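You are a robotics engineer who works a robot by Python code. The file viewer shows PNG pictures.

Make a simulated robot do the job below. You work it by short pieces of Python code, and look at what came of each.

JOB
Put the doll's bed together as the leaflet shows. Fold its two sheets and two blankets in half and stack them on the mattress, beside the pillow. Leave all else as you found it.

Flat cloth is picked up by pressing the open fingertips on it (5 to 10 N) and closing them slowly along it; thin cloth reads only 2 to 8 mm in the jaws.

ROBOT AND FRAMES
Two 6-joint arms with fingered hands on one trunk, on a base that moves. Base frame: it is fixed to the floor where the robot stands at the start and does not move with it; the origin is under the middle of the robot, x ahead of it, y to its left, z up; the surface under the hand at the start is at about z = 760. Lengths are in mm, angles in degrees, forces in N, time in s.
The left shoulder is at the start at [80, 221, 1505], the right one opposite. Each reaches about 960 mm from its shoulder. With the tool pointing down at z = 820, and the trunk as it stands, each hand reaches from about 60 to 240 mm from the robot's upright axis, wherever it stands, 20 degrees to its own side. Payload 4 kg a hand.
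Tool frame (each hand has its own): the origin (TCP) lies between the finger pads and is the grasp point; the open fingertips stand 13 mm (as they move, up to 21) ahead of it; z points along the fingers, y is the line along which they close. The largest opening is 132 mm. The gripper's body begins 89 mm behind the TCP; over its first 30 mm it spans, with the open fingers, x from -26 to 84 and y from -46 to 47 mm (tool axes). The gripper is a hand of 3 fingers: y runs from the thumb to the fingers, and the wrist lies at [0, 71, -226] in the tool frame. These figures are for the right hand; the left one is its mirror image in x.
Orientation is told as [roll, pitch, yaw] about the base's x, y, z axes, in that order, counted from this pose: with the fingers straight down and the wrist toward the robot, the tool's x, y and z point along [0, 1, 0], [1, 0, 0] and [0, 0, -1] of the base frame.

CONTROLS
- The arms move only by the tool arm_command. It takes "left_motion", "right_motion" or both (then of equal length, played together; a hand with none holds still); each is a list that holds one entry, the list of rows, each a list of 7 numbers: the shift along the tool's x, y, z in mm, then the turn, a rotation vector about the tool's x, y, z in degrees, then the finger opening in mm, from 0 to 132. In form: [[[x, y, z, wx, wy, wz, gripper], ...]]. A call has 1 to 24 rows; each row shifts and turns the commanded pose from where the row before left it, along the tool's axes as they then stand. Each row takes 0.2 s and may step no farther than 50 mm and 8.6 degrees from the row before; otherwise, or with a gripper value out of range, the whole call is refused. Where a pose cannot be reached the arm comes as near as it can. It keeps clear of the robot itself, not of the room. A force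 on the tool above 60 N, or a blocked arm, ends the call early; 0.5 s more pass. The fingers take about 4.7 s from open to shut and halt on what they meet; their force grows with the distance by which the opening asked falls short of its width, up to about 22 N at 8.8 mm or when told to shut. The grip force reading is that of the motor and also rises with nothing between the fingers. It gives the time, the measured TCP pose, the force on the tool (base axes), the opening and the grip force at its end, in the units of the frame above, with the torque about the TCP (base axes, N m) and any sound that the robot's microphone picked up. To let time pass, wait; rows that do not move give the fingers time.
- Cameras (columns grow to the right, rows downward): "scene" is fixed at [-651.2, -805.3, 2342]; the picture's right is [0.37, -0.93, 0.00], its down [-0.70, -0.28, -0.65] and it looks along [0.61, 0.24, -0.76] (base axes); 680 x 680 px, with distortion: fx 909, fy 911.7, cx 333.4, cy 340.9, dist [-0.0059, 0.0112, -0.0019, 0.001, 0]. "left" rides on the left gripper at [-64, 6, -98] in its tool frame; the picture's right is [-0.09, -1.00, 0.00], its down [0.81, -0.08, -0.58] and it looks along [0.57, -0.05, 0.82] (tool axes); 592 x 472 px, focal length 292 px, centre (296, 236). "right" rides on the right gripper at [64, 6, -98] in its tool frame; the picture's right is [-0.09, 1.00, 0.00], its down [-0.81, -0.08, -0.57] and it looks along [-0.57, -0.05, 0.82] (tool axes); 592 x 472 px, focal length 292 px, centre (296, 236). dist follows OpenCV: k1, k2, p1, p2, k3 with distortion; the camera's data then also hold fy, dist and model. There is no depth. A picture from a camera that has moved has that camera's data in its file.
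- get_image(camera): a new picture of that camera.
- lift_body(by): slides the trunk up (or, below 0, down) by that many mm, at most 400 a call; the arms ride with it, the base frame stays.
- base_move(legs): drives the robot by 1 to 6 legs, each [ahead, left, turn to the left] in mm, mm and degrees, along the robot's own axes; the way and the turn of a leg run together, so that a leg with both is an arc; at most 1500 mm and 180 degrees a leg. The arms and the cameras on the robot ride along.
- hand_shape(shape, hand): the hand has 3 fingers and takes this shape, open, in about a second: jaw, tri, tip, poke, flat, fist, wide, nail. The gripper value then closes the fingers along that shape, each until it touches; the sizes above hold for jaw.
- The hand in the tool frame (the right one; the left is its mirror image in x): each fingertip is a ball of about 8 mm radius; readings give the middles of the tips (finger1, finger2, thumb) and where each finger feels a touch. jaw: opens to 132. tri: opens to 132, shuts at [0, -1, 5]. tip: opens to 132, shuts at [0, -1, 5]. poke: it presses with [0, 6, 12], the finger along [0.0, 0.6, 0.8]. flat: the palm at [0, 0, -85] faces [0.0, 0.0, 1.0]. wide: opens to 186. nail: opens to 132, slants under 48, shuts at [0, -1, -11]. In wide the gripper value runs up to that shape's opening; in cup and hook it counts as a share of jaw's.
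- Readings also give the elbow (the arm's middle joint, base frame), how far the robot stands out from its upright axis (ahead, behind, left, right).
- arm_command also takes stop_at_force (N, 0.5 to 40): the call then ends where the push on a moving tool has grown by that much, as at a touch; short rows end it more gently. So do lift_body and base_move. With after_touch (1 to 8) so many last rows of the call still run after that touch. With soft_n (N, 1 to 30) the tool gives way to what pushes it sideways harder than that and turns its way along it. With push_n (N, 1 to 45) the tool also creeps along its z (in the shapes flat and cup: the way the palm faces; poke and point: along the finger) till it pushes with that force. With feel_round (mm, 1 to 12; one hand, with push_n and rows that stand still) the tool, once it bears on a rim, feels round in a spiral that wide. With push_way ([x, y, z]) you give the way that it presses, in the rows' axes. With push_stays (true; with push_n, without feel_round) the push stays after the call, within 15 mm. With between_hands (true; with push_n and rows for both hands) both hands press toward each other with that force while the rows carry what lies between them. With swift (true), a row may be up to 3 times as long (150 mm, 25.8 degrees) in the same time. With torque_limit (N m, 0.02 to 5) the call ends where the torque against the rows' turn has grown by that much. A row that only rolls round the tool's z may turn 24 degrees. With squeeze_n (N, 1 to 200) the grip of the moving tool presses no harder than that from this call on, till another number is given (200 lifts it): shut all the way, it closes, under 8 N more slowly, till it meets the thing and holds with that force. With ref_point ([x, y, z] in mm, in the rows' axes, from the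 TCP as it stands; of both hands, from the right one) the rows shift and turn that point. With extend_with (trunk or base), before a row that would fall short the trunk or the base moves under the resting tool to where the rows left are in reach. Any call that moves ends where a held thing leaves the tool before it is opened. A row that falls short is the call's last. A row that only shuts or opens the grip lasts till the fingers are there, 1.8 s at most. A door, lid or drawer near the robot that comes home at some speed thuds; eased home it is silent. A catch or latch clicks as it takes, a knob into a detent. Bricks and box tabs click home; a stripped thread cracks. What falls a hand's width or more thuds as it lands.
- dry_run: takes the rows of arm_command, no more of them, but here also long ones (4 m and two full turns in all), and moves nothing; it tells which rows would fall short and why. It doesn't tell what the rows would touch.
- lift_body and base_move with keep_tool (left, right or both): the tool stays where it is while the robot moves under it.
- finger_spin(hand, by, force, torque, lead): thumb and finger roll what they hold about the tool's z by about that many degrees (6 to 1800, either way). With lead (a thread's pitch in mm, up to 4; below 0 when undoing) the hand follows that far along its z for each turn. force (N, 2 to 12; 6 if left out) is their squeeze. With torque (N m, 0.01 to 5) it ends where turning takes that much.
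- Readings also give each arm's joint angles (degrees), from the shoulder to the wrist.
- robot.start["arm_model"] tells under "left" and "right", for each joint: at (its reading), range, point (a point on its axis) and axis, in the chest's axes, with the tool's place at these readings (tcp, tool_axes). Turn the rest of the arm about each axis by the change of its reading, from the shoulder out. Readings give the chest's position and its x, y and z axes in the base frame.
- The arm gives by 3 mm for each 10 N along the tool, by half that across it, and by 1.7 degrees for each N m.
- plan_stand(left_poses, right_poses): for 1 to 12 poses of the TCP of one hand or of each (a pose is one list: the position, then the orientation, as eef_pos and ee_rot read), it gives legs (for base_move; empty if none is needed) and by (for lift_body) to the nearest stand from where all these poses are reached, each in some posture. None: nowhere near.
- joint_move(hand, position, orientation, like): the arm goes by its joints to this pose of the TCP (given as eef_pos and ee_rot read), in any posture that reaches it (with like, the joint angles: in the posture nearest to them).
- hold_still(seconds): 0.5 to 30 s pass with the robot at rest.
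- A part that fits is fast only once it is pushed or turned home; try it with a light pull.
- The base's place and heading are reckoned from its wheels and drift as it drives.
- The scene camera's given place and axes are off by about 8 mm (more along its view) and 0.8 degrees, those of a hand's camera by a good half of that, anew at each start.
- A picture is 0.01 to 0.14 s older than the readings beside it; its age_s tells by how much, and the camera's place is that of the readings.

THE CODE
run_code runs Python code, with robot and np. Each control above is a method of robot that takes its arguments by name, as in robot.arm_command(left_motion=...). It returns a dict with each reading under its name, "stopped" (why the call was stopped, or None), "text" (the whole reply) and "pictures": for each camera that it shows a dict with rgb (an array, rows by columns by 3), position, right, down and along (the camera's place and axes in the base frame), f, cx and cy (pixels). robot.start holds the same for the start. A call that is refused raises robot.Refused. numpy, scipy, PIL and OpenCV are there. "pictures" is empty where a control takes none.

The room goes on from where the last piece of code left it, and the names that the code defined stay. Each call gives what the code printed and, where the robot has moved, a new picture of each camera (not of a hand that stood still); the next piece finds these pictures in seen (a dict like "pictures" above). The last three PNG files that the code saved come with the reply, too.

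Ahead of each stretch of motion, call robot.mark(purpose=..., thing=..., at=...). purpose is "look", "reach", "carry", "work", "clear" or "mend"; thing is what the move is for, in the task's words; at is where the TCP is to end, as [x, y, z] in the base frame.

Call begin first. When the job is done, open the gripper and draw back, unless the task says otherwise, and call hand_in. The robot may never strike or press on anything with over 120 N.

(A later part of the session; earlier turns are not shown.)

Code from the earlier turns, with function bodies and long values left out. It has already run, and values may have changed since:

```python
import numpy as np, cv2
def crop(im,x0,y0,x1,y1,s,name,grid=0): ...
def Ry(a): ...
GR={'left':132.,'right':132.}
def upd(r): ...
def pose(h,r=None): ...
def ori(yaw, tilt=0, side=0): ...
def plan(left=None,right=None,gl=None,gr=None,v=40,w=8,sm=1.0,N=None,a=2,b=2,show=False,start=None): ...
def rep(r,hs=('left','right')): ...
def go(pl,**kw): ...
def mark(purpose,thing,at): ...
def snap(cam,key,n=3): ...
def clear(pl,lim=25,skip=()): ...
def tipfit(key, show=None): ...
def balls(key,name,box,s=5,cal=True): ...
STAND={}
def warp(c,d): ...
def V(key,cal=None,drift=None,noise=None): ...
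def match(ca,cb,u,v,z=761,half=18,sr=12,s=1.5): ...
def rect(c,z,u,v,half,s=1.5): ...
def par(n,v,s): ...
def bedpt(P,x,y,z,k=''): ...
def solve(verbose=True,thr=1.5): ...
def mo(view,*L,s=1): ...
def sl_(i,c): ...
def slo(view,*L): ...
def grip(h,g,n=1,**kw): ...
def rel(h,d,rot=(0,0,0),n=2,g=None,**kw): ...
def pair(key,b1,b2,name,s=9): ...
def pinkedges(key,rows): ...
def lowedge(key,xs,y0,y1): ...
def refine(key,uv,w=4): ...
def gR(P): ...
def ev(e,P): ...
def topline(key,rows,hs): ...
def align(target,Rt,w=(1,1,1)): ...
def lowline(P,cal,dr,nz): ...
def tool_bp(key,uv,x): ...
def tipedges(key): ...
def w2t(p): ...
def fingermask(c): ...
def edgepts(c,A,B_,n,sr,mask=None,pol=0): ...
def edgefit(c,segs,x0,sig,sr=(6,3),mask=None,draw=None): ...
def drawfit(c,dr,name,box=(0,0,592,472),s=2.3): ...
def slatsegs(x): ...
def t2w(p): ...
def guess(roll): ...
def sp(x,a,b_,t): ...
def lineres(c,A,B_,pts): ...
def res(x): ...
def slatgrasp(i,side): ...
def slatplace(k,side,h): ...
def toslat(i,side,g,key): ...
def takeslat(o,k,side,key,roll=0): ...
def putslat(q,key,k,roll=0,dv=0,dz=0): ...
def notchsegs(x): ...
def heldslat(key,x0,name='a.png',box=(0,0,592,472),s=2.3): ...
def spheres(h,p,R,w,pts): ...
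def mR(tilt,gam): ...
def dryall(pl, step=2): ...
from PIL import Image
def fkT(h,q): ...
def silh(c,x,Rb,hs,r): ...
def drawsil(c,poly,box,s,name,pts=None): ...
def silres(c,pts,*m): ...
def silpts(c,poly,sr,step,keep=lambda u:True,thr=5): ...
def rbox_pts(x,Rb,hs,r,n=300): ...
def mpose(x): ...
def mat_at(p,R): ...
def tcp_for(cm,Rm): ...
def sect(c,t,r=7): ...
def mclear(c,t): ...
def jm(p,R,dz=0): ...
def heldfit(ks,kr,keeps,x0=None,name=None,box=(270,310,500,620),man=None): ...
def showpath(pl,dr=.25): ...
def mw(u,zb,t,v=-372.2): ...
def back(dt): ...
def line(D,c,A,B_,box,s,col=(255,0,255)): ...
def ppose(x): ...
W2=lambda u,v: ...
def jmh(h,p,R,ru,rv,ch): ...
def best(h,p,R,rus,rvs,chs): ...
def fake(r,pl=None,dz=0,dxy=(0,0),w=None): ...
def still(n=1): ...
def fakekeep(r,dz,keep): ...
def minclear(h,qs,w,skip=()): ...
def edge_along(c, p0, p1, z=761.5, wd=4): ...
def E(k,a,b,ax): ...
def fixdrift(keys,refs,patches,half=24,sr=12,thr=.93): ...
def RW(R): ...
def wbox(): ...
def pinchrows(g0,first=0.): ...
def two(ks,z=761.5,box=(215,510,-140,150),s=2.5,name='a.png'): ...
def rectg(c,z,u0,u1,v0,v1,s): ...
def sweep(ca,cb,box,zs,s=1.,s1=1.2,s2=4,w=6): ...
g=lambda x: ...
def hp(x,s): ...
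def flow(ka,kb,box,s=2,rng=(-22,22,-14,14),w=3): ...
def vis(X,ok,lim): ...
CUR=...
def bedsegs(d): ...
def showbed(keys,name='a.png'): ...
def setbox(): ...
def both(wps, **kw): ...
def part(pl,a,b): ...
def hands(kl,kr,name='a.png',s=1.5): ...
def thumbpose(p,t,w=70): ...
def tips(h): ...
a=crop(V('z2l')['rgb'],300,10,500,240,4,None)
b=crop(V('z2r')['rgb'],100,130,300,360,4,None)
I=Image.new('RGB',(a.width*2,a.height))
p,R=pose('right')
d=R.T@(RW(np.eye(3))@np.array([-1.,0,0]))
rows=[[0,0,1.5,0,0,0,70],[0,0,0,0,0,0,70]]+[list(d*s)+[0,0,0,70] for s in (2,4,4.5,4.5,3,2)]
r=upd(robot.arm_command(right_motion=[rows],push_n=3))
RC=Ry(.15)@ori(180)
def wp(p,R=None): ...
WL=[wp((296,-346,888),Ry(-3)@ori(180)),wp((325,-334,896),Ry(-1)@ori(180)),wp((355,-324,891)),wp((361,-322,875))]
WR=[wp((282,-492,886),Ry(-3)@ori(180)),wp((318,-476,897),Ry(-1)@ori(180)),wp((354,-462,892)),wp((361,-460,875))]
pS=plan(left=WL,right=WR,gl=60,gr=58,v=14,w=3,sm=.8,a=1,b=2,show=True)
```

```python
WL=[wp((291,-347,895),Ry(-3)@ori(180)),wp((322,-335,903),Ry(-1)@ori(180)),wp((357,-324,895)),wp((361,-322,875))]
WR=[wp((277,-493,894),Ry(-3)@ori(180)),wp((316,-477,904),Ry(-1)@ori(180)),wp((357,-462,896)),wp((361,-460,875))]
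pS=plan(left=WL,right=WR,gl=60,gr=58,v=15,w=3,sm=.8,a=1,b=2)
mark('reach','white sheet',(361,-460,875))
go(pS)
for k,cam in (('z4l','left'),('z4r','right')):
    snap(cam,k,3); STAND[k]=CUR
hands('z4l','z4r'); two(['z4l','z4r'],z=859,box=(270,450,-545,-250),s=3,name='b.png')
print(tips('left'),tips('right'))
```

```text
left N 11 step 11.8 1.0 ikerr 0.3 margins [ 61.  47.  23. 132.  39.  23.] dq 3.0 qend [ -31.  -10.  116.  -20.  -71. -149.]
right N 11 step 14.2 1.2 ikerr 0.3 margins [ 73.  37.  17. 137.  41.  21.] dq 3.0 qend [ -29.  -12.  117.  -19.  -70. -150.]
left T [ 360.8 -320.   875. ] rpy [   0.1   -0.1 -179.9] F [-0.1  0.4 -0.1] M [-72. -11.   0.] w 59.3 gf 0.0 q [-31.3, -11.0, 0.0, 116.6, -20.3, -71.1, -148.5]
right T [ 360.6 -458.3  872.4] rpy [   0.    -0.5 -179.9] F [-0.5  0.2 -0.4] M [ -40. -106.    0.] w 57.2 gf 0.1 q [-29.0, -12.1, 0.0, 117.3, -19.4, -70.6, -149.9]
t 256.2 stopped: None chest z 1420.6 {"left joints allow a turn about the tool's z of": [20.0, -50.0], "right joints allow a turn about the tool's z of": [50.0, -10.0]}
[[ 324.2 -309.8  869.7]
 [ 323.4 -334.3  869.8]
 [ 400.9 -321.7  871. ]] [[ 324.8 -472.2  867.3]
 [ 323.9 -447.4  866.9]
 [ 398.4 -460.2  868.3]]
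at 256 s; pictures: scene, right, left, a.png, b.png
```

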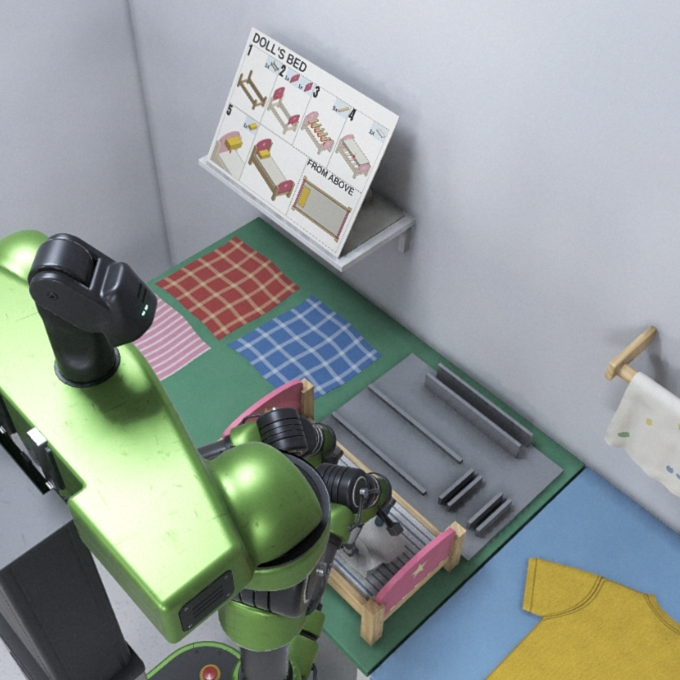

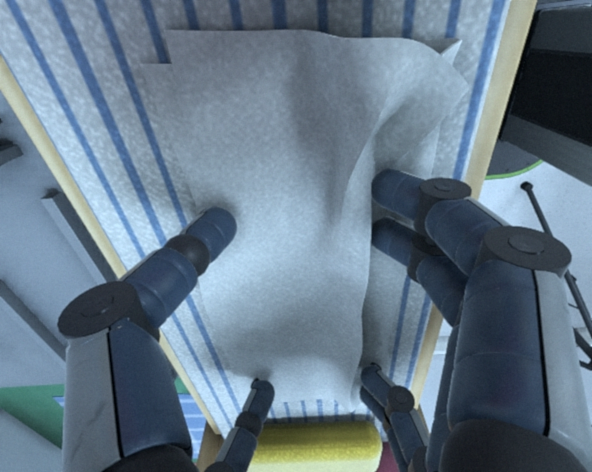

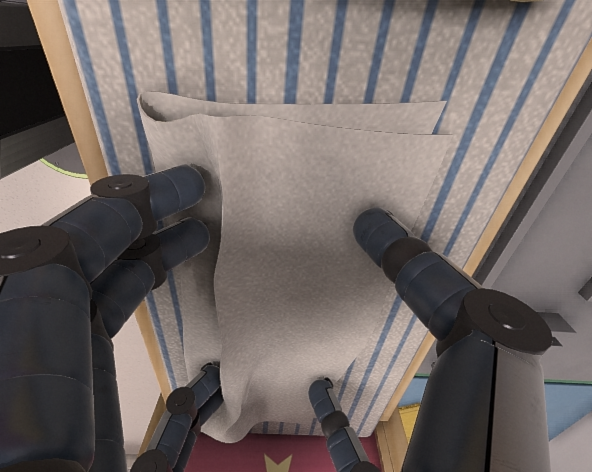

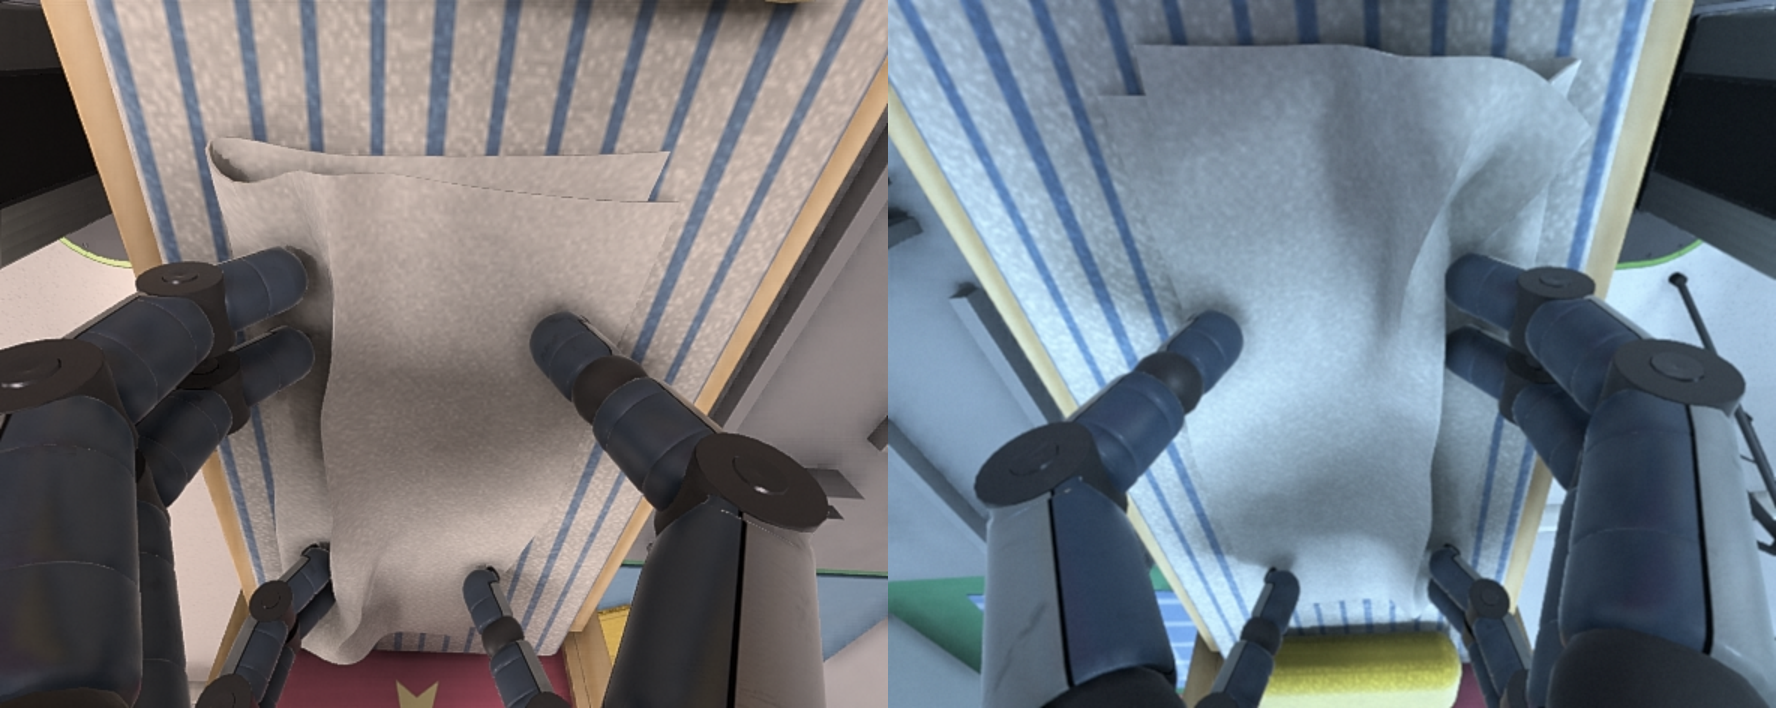

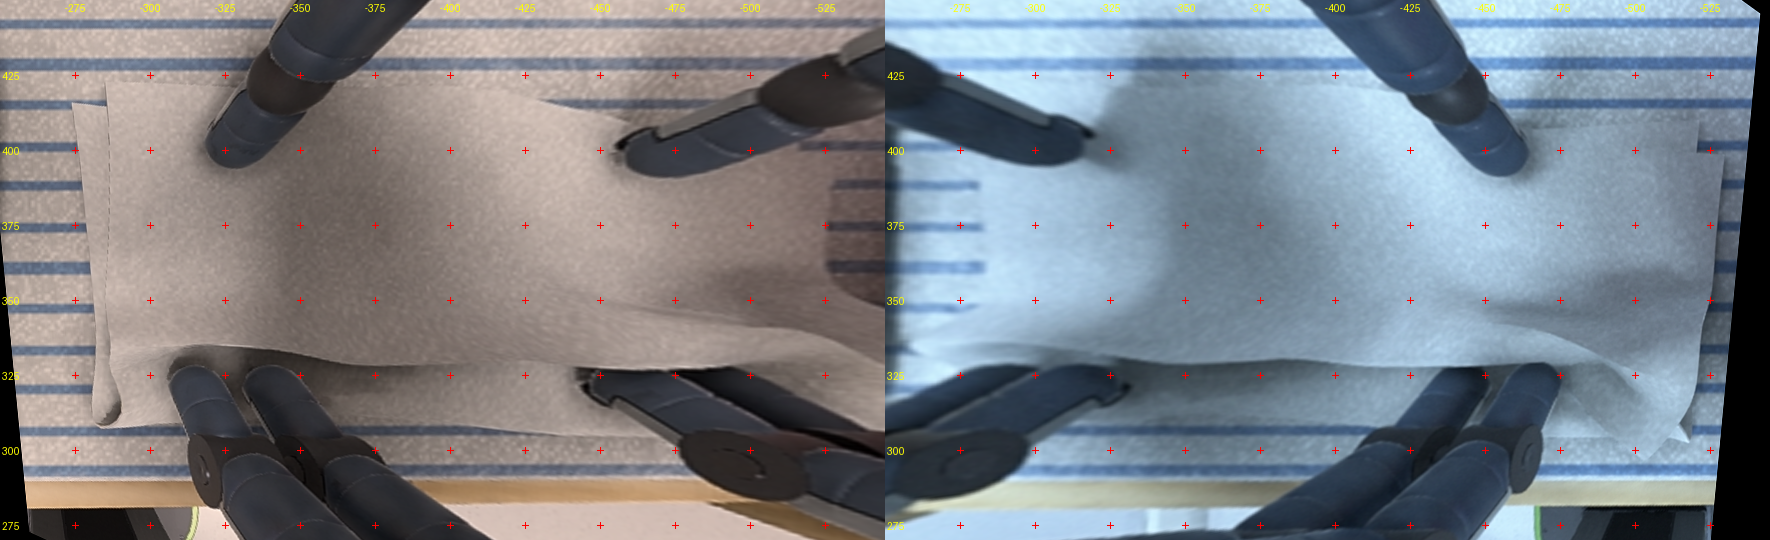

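```python
rl=[[0,0,3,0,0,0,60],[0,0,1.5,0,0,0,60],[0,0,0,0,0,0,60],[0,0,0,0,0,0,60]]
rr=[[0,0,1.5,0,0,0,58],[0,0,.5,0,0,0,58],[0,0,0,0,0,0,58],[0,0,0,0,0,0,58]]
for i in range(7):
    rl.append([0,2.3 if i<5 else 0,0,0,0,0,60+4.6*min(i+1,5)])
    rr.append([0,1.6,0,0,0,0,58+4.8*(i+1)])
rl.append([0,0,0,0,0,0,83]); rr.append([0,0,0,0,0,0,91.6])
mark('work','white sheet',(350,-460,869))
r=upd(robot.arm_command(left_motion=[rl],right_motion=[rr],push_n=5)); rep(r,['left','right']); GR['left']=83; GR['right']=91.6
for k,cam in (('z5l','left'),('z5r','right')):
    snap(cam,k,3); STAND[k]=CUR
hands('z5l','z5r'); two(['z5l','z5r'],z=859,box=(270,450,-545,-250),s=3,name='b.png')
print(tips('left'),tips('right'))
```

```text
left T [ 348.3 -320.6  870.6] rpy [   0.    -0.6 -179.9] F [-1.  -0.1  6.7] M [ 59. 378.  20.] w 64.7 gf 1.3 q [-32.3, -12.3, 0.0, 117.1, -20.8, -71.1, -147.2]
right T [ 349.1 -457.8  870.3] rpy [   0.    -0.3 -179.9] F [-0.3 -0.3  5.6] M [38. 61. 20.] w 87.6 gf 1.5 q [-30.1, -13.6, 0.0, 118.1, -20.1, -70.1, -148.5]
t 259.2 stopped: None chest z 1420.7 {"left joints allow a turn about the tool's z of": [20.0, -50.0], "right joints allow a turn about the tool's z of": [50.0, -10.0]}
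[[ 308.4 -310.5  866.1]
 [ 305.8 -334.8  866.2]
 [ 388.9 -323.1  866.3]] [[ 295.1 -472.1  866.1]
 [ 299.4 -447.6  865.6]
 [ 402.7 -460.4  865.8]]
at 259 s; pictures: scene, right, left, a.png, b.png
```

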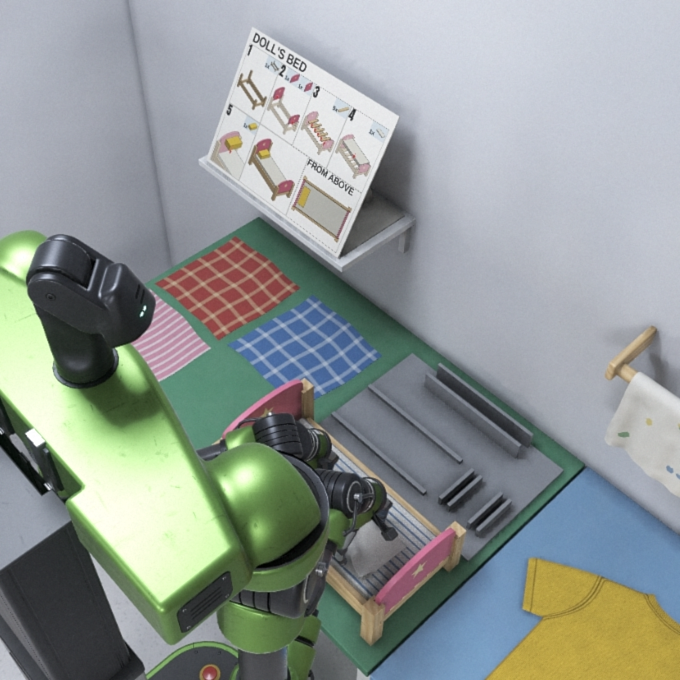

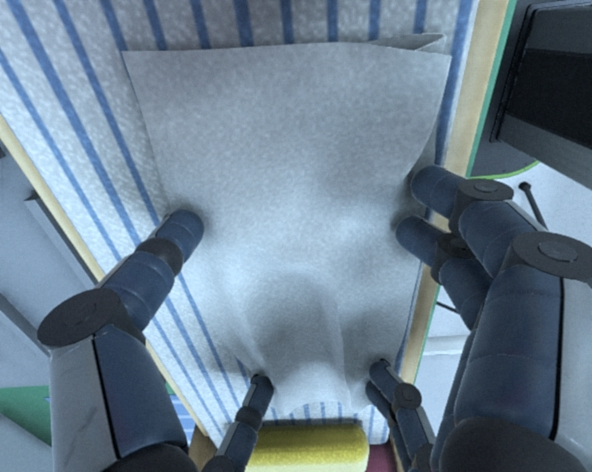

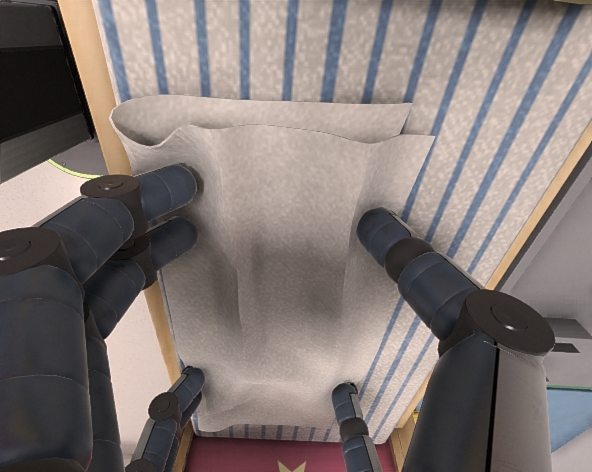

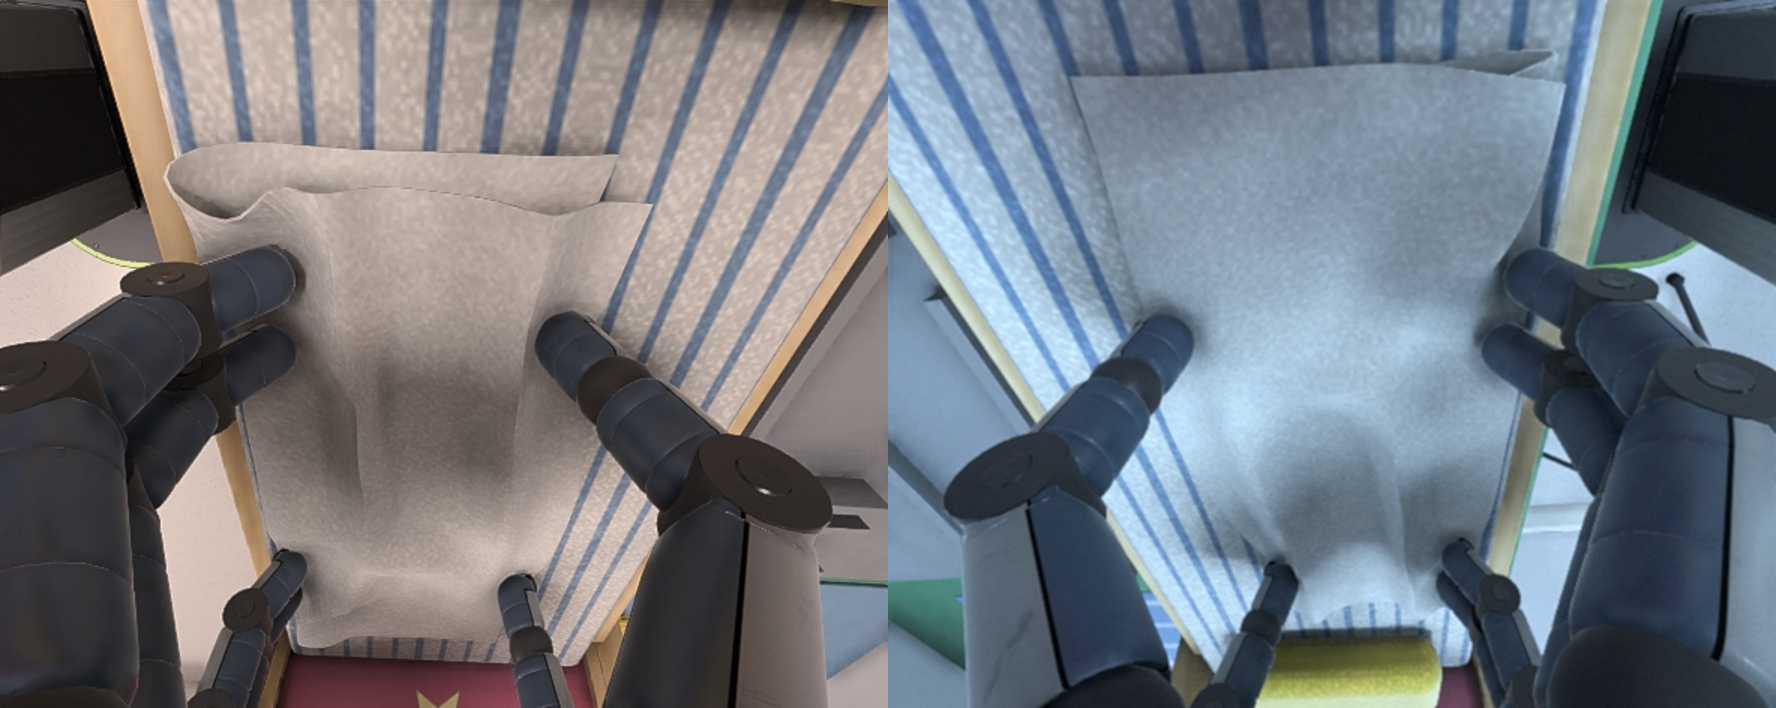

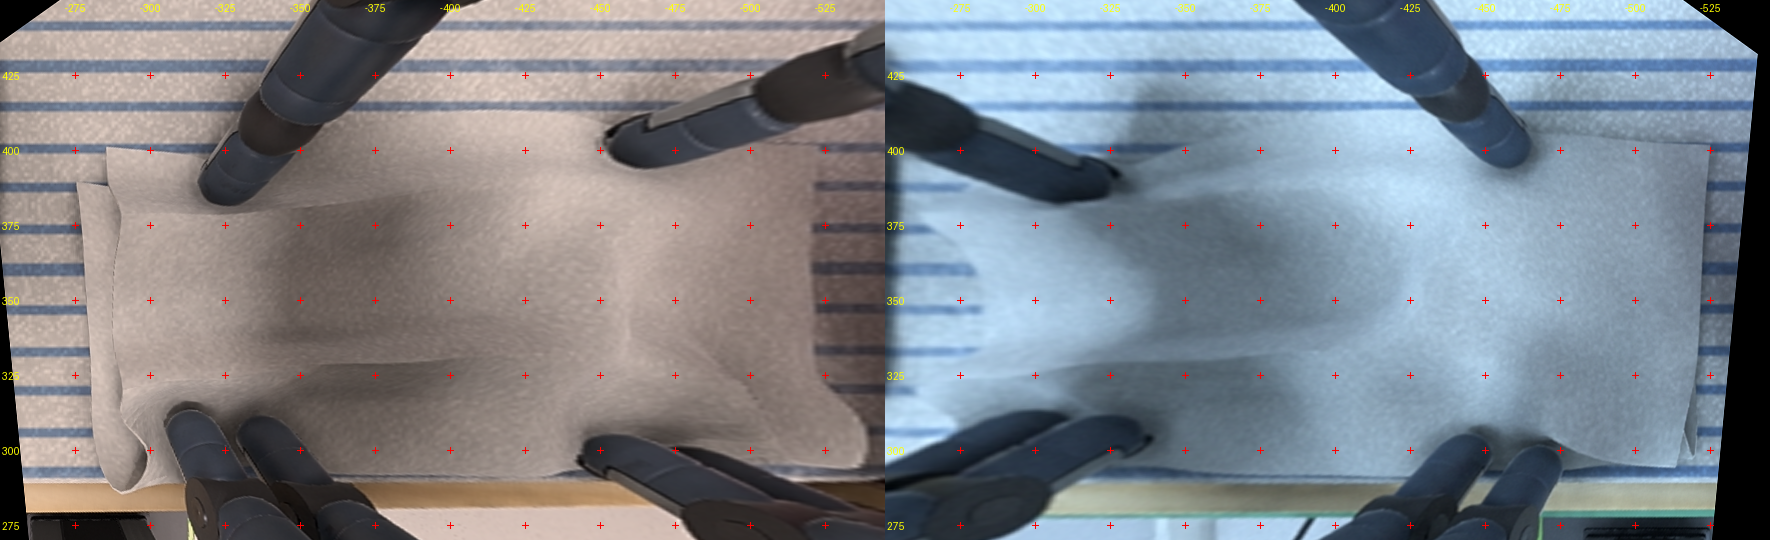

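```python
prof=np.array([.08,.17,.25,.25,.17,.08])
rl=[[0,-21*s,0,0,0,0,65] for s in prof]; rr=[[0,-15*s,0,0,0,0,91.6] for s in prof]
mark('work','white sheet',(364,-458,870))
r=upd(robot.arm_command(left_motion=[rl],right_motion=[rr],push_n=4)); rep(r,['left','right']); GR['left']=65
for k,cam in (('z6l','left'),('z6r','right')):
    snap(cam,k,3); STAND[k]=CUR
hands('z6l','z6r'); two(['z6l','z6r'],z=859,box=(270,450,-545,-250),s=3,name='b.png')
print(tips('left'),tips('right'))
```

```text
left T [ 369.4 -320.6  870.4] rpy [   0.1   -0.6 -179.8] F [-1.3 -1.6  3.9] M [ 61. 181.  50.] w 65.5 gf 0.1 q [-30.3, -9.6, 0.0, 114.6, -19.6, -70.7, -149.2]
right T [ 364.  -459.1  869.7] rpy [   0.    -0.3 -179.9] F [-1.2 -0.8  3.3] M [ -46. -141.    0.] w 84.0 gf 0.5 q [-28.6, -11.7, 0.0, 116.5, -19.3, -69.8, -150.0]
t 261.0 stopped: None chest z 1420.7 {'right_touch': [None, None, [-0.2, -57.9, 14.5]], "left joints allow a turn about the tool's z of": [10.0, -70.0], "right joints allow a turn about the tool's z of": [50.0, -10.0]}
[[ 329.5 -310.6  865.9]
 [ 330.6 -334.7  865.5]
 [ 411.6 -322.5  865.9]] [[ 312.4 -472.6  865.3]
 [ 316.8 -448.9  865.4]
 [ 416.4 -461.5  865.1]]
at 261 s; pictures: scene, right, left, a.png, b.png
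```

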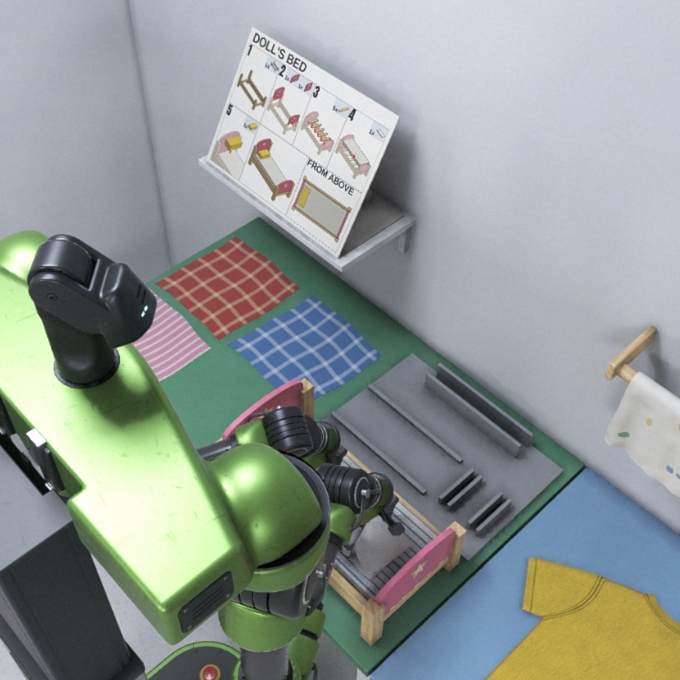

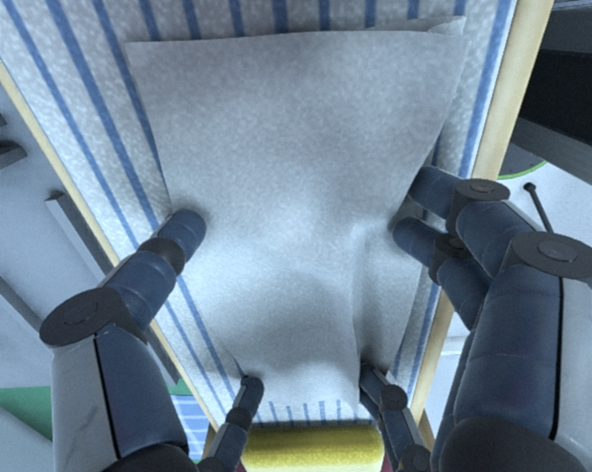

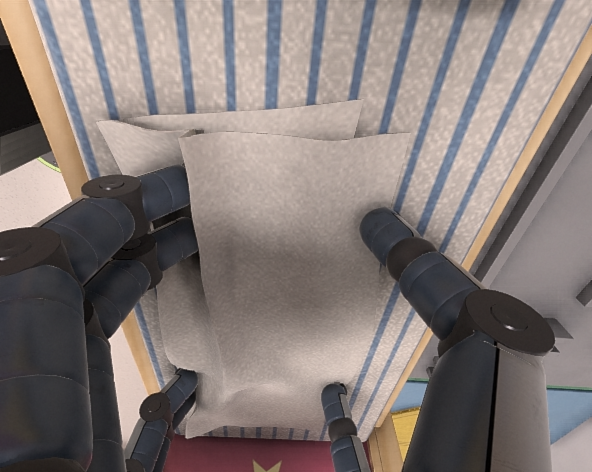

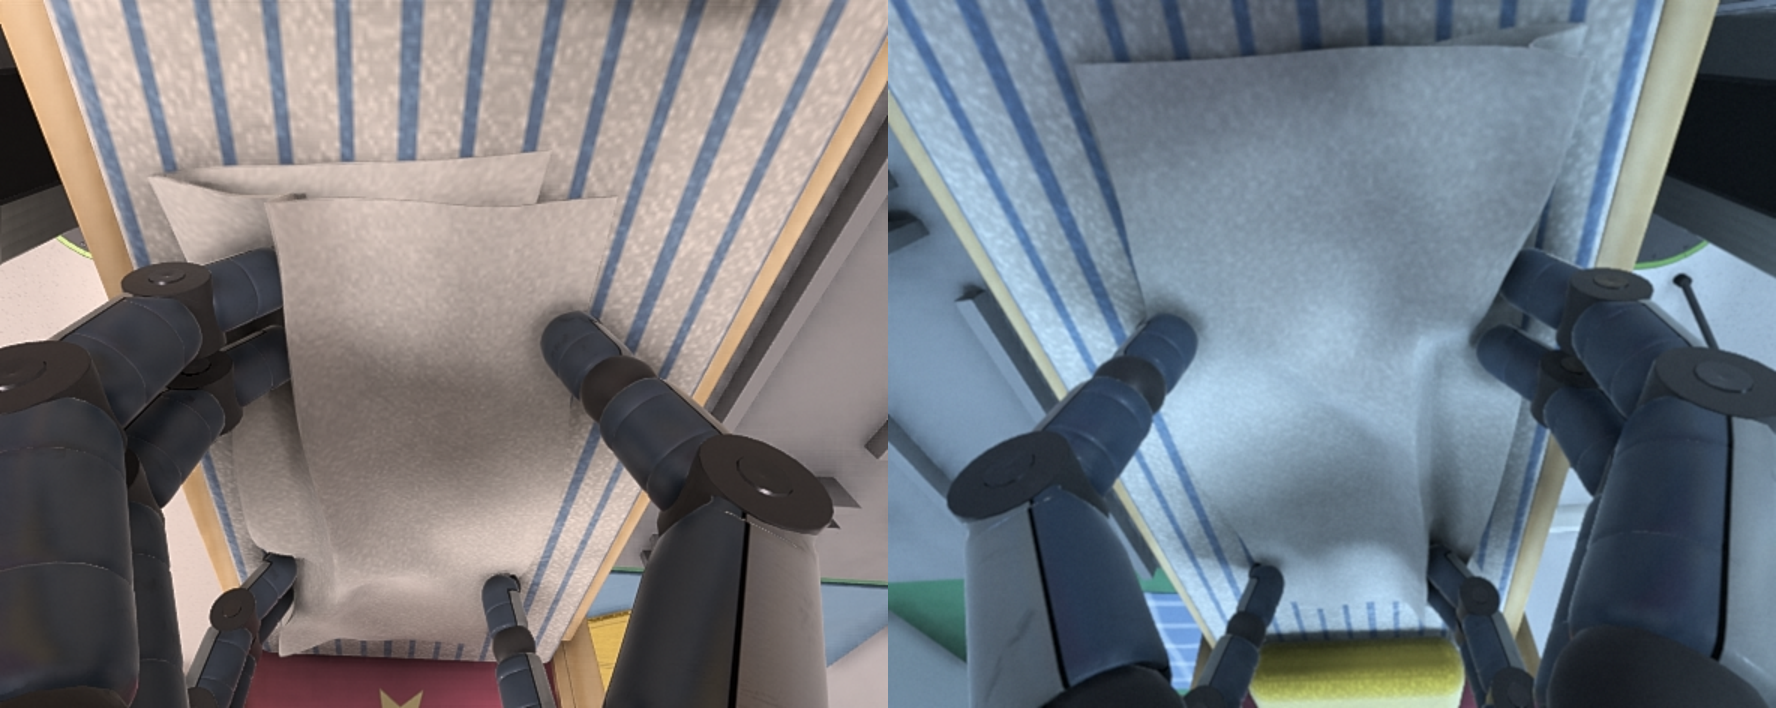

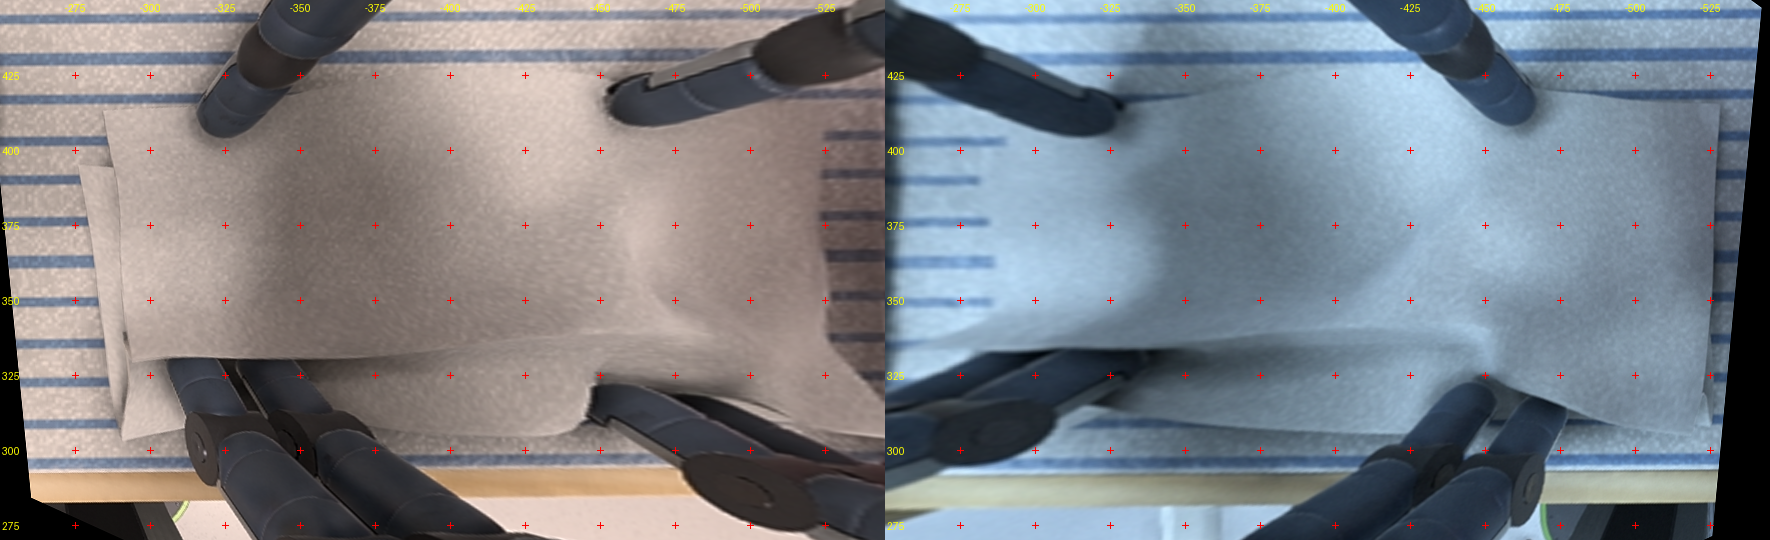

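```python
WL=[wp((365,-322,879)),wp((359,-322,892)),wp((358,-320,912))]
WR=[wp((361,-460,879)),wp((358,-460,892)),wp((358,-460,912))]
pS=plan(left=WL,right=WR,gl=78,gr=90,v=11,w=3,sm=.8,a=1,b=1)
mark('clear','white sheet',(358,-460,912))
go(pS)
for k,cam in (('z7l','left'),('z7r','right')):
    snap(cam,k,3); STAND[k]=CUR
hands('z7l','z7r'); two(['z7l','z7r'],z=859,box=(270,450,-545,-250),s=3,name='b.png')
print(tips('left'),tips('right'))
```

```text
left N 6 step 8.8 0.2 ikerr 0.1 margins [ 76.  56.  25. 144.  38.  21.] dq 2.0 qend [ -31.  -10.  122.  -19.  -77. -151.]
right N 6 step 8.6 0.1 ikerr 0.1 margins [ 78.  54.  24. 145.  38.  20.] dq 1.0 qend [ -29.  -11.  123.  -19.  -77. -152.]
left T [ 358.  -318.   910.4] rpy [   0.     0.2 -179.8] F [ 0.6 -0.4 -0.8] M [66. 96. 10.] w 79.0 gf 0.1 q [-31.4, -10.4, 0.0, 122.1, -20.1, -76.6, -150.5]
right T [ 358.6 -457.2  910. ] rpy [   0.    -0.5 -179.9] F [-0.3 -0.1 -1.1] M [ 19. -90. -20.] w 91.5 gf 0.1 q [-29.4, -11.0, 0.0, 122.8, -19.0, -76.8, -151.7]
t 263.9 stopped: None chest z 1420.6 {"left joints allow a turn about the tool's z of": [10.0, -60.0], "right joints allow a turn about the tool's z of": [60.0, -10.0]}
[[ 311.9 -307.4  904.2]
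 [ 311.5 -331.   905.7]
 [ 406.8 -319.   906.7]] [[ 306.2 -471.5  905.1]
 [ 306.  -446.3  905. ]
 [ 412.5 -459.5  904.3]]
at 264 s; pictures: scene, right, left, a.png, b.png
```

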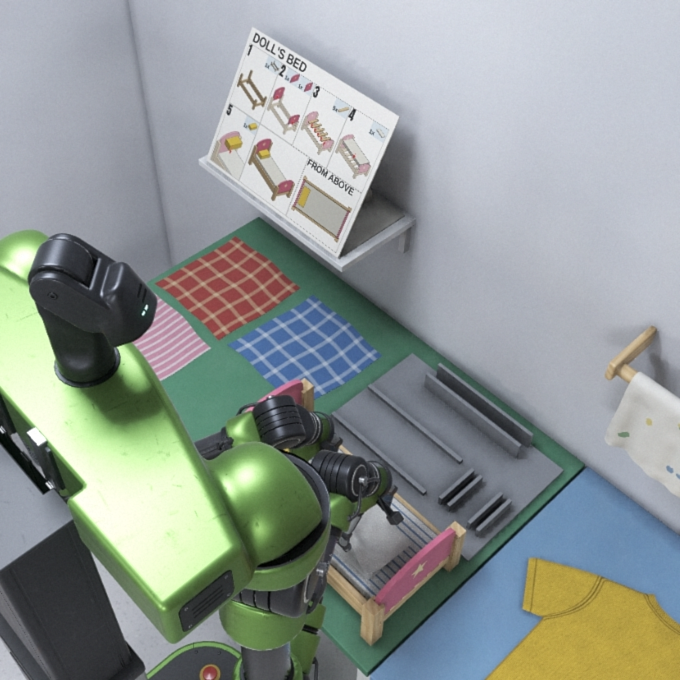

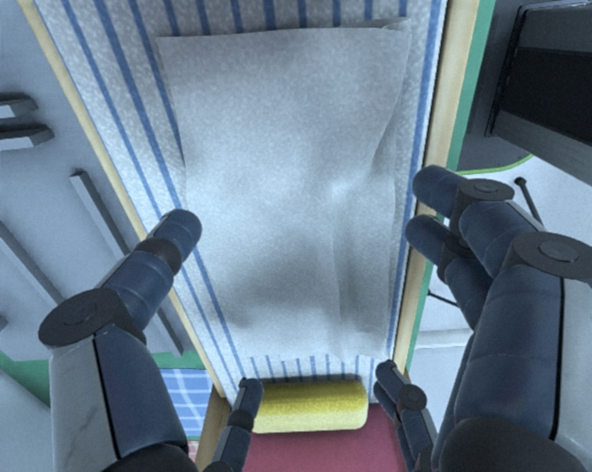

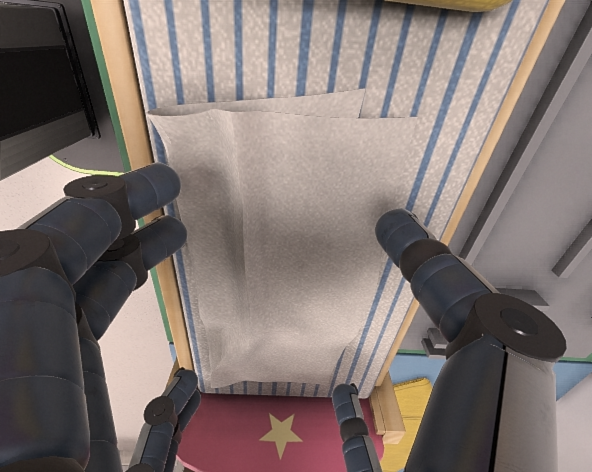

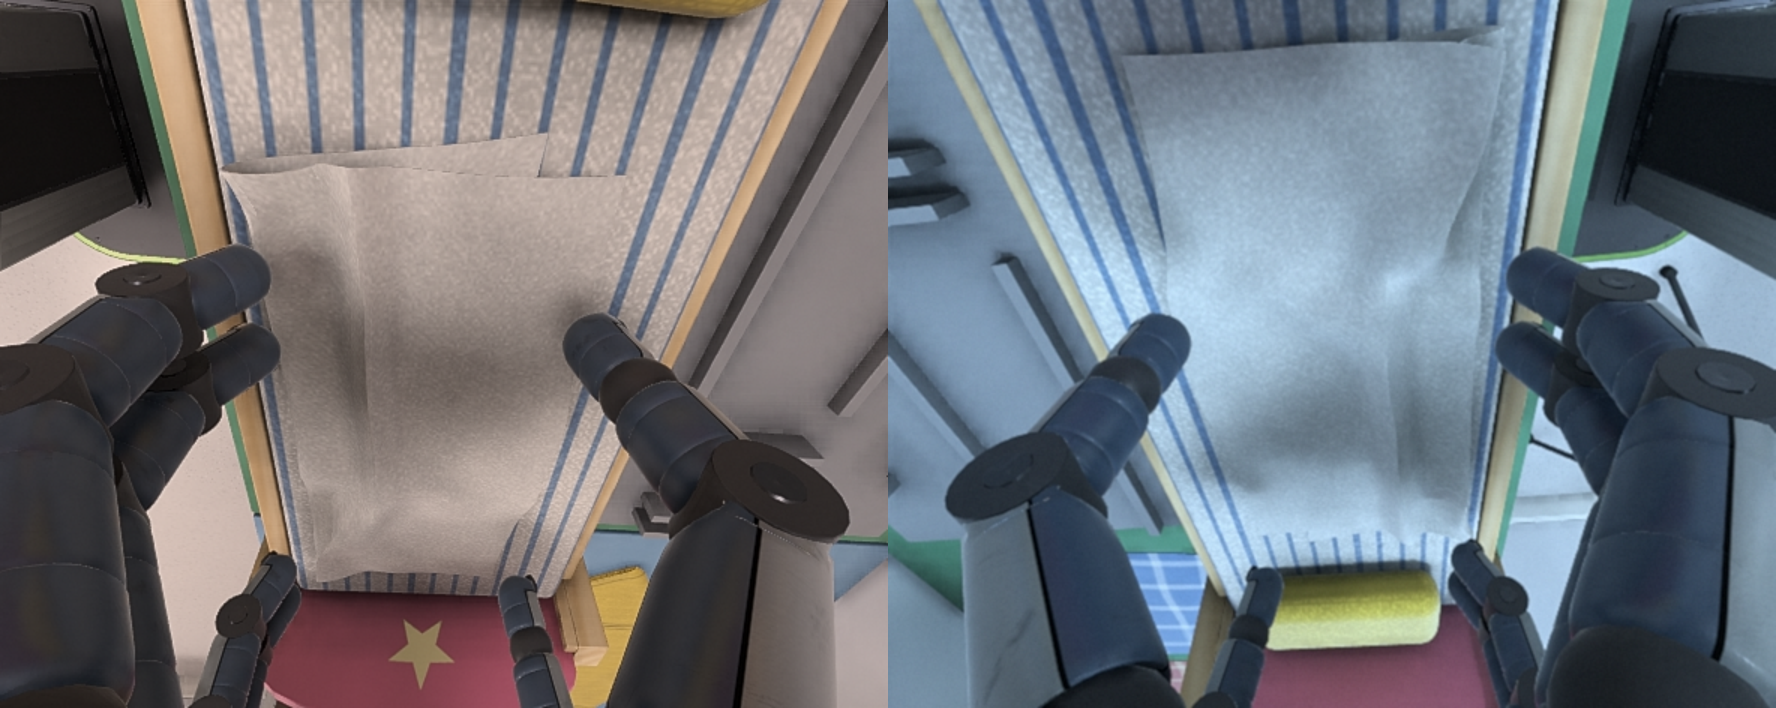

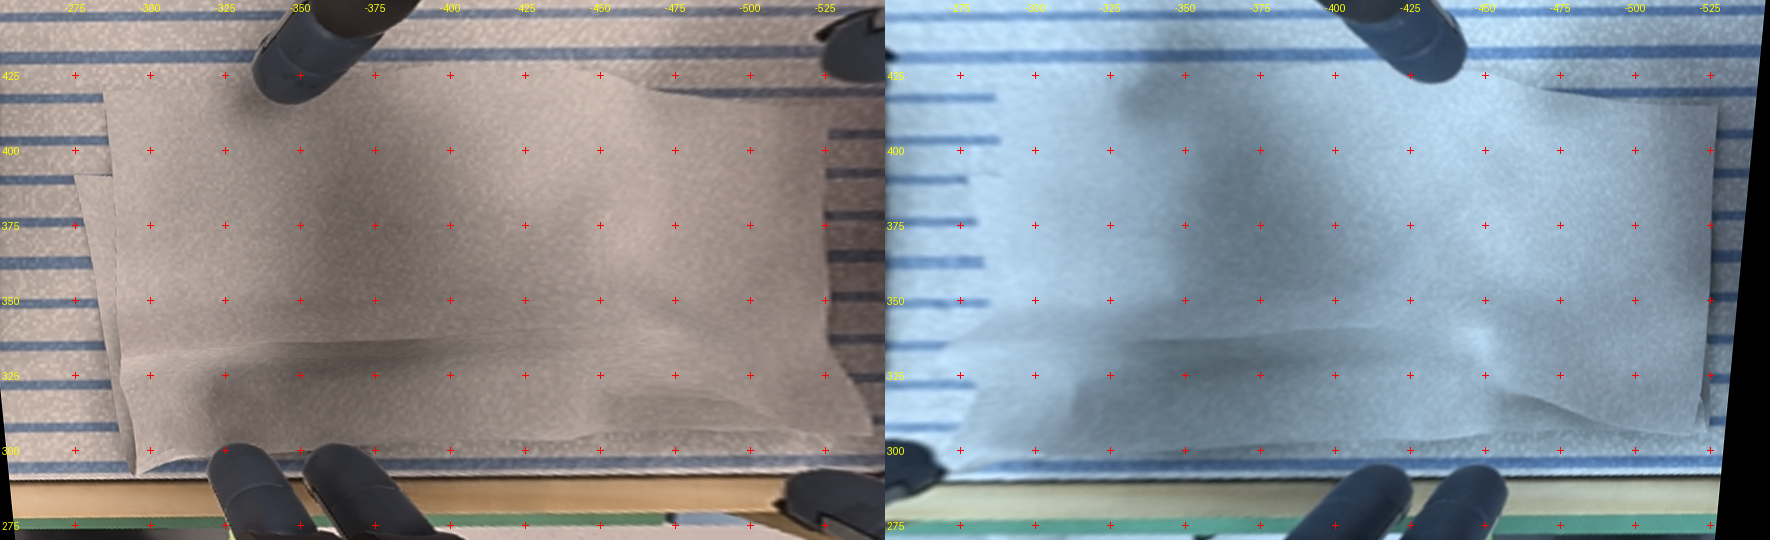

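```python
for k,cam in (('z7l','left'),('z7r','right')):
    snap(cam,k,10); STAND[k]=CUR
ims=[]
for k in ('z7l','z7r'):
    g=rectg(V(k),860,280,440,-545,-260,4.)
    a=cv2.GaussianBlur(g,(0,0),4)/ (cv2.GaussianBlur(g,(0,0),30)+1)
    ims.append(np.clip((a-1)*1500+128,0,255).astype(np.uint8))
Image.fromarray(np.vstack(ims)).save('a.png')
a=crop(V('z7l')['rgb'],135,70,435,170,5,None); b=crop(V('z7r')['rgb'],140,0,440,100,5,None)
I=Image.new('RGB',(a.width,a.height*2)); I.paste(a,(0,0)); I.paste(b,(0,a.height)); I.save('b.png')
print([k for k in STAND][-60:])
```

```text
['q2l', 'q2r', 'q3l', 'q3r', 'q4l', 'q4r', 'q5l', 'q5r', 'q6l', 'q6r', 'q7l', 'q7r', 'q8l', 'q8r', 'q9l', 'q9r', 'q10l', 'q10r', 'q11l', 'q11r', 'q12l', 'q12r', 'q13l', 'q13r', 'q14l', 'q14r', 'q15l', 'q15r', 'q16l', 'q16r', 'q17l', 'q17r', 'q18l', 'q18r', 'q19l', 'q19r', 'q20l', 'q20r', 'q21l', 'q21r', 'q22l', 'q22r', 'z0l', 'z0r', 'z0s', 'z1l', 'z1r', 'z1s', 'z2l', 'z2r', 'z3l', 'z3r', 'z4l', 'z4r', 'z5l', 'z5r', 'z6l', 'z6r', 'z7l', 'z7r']
at 264 s; pictures: a.png, b.png
```

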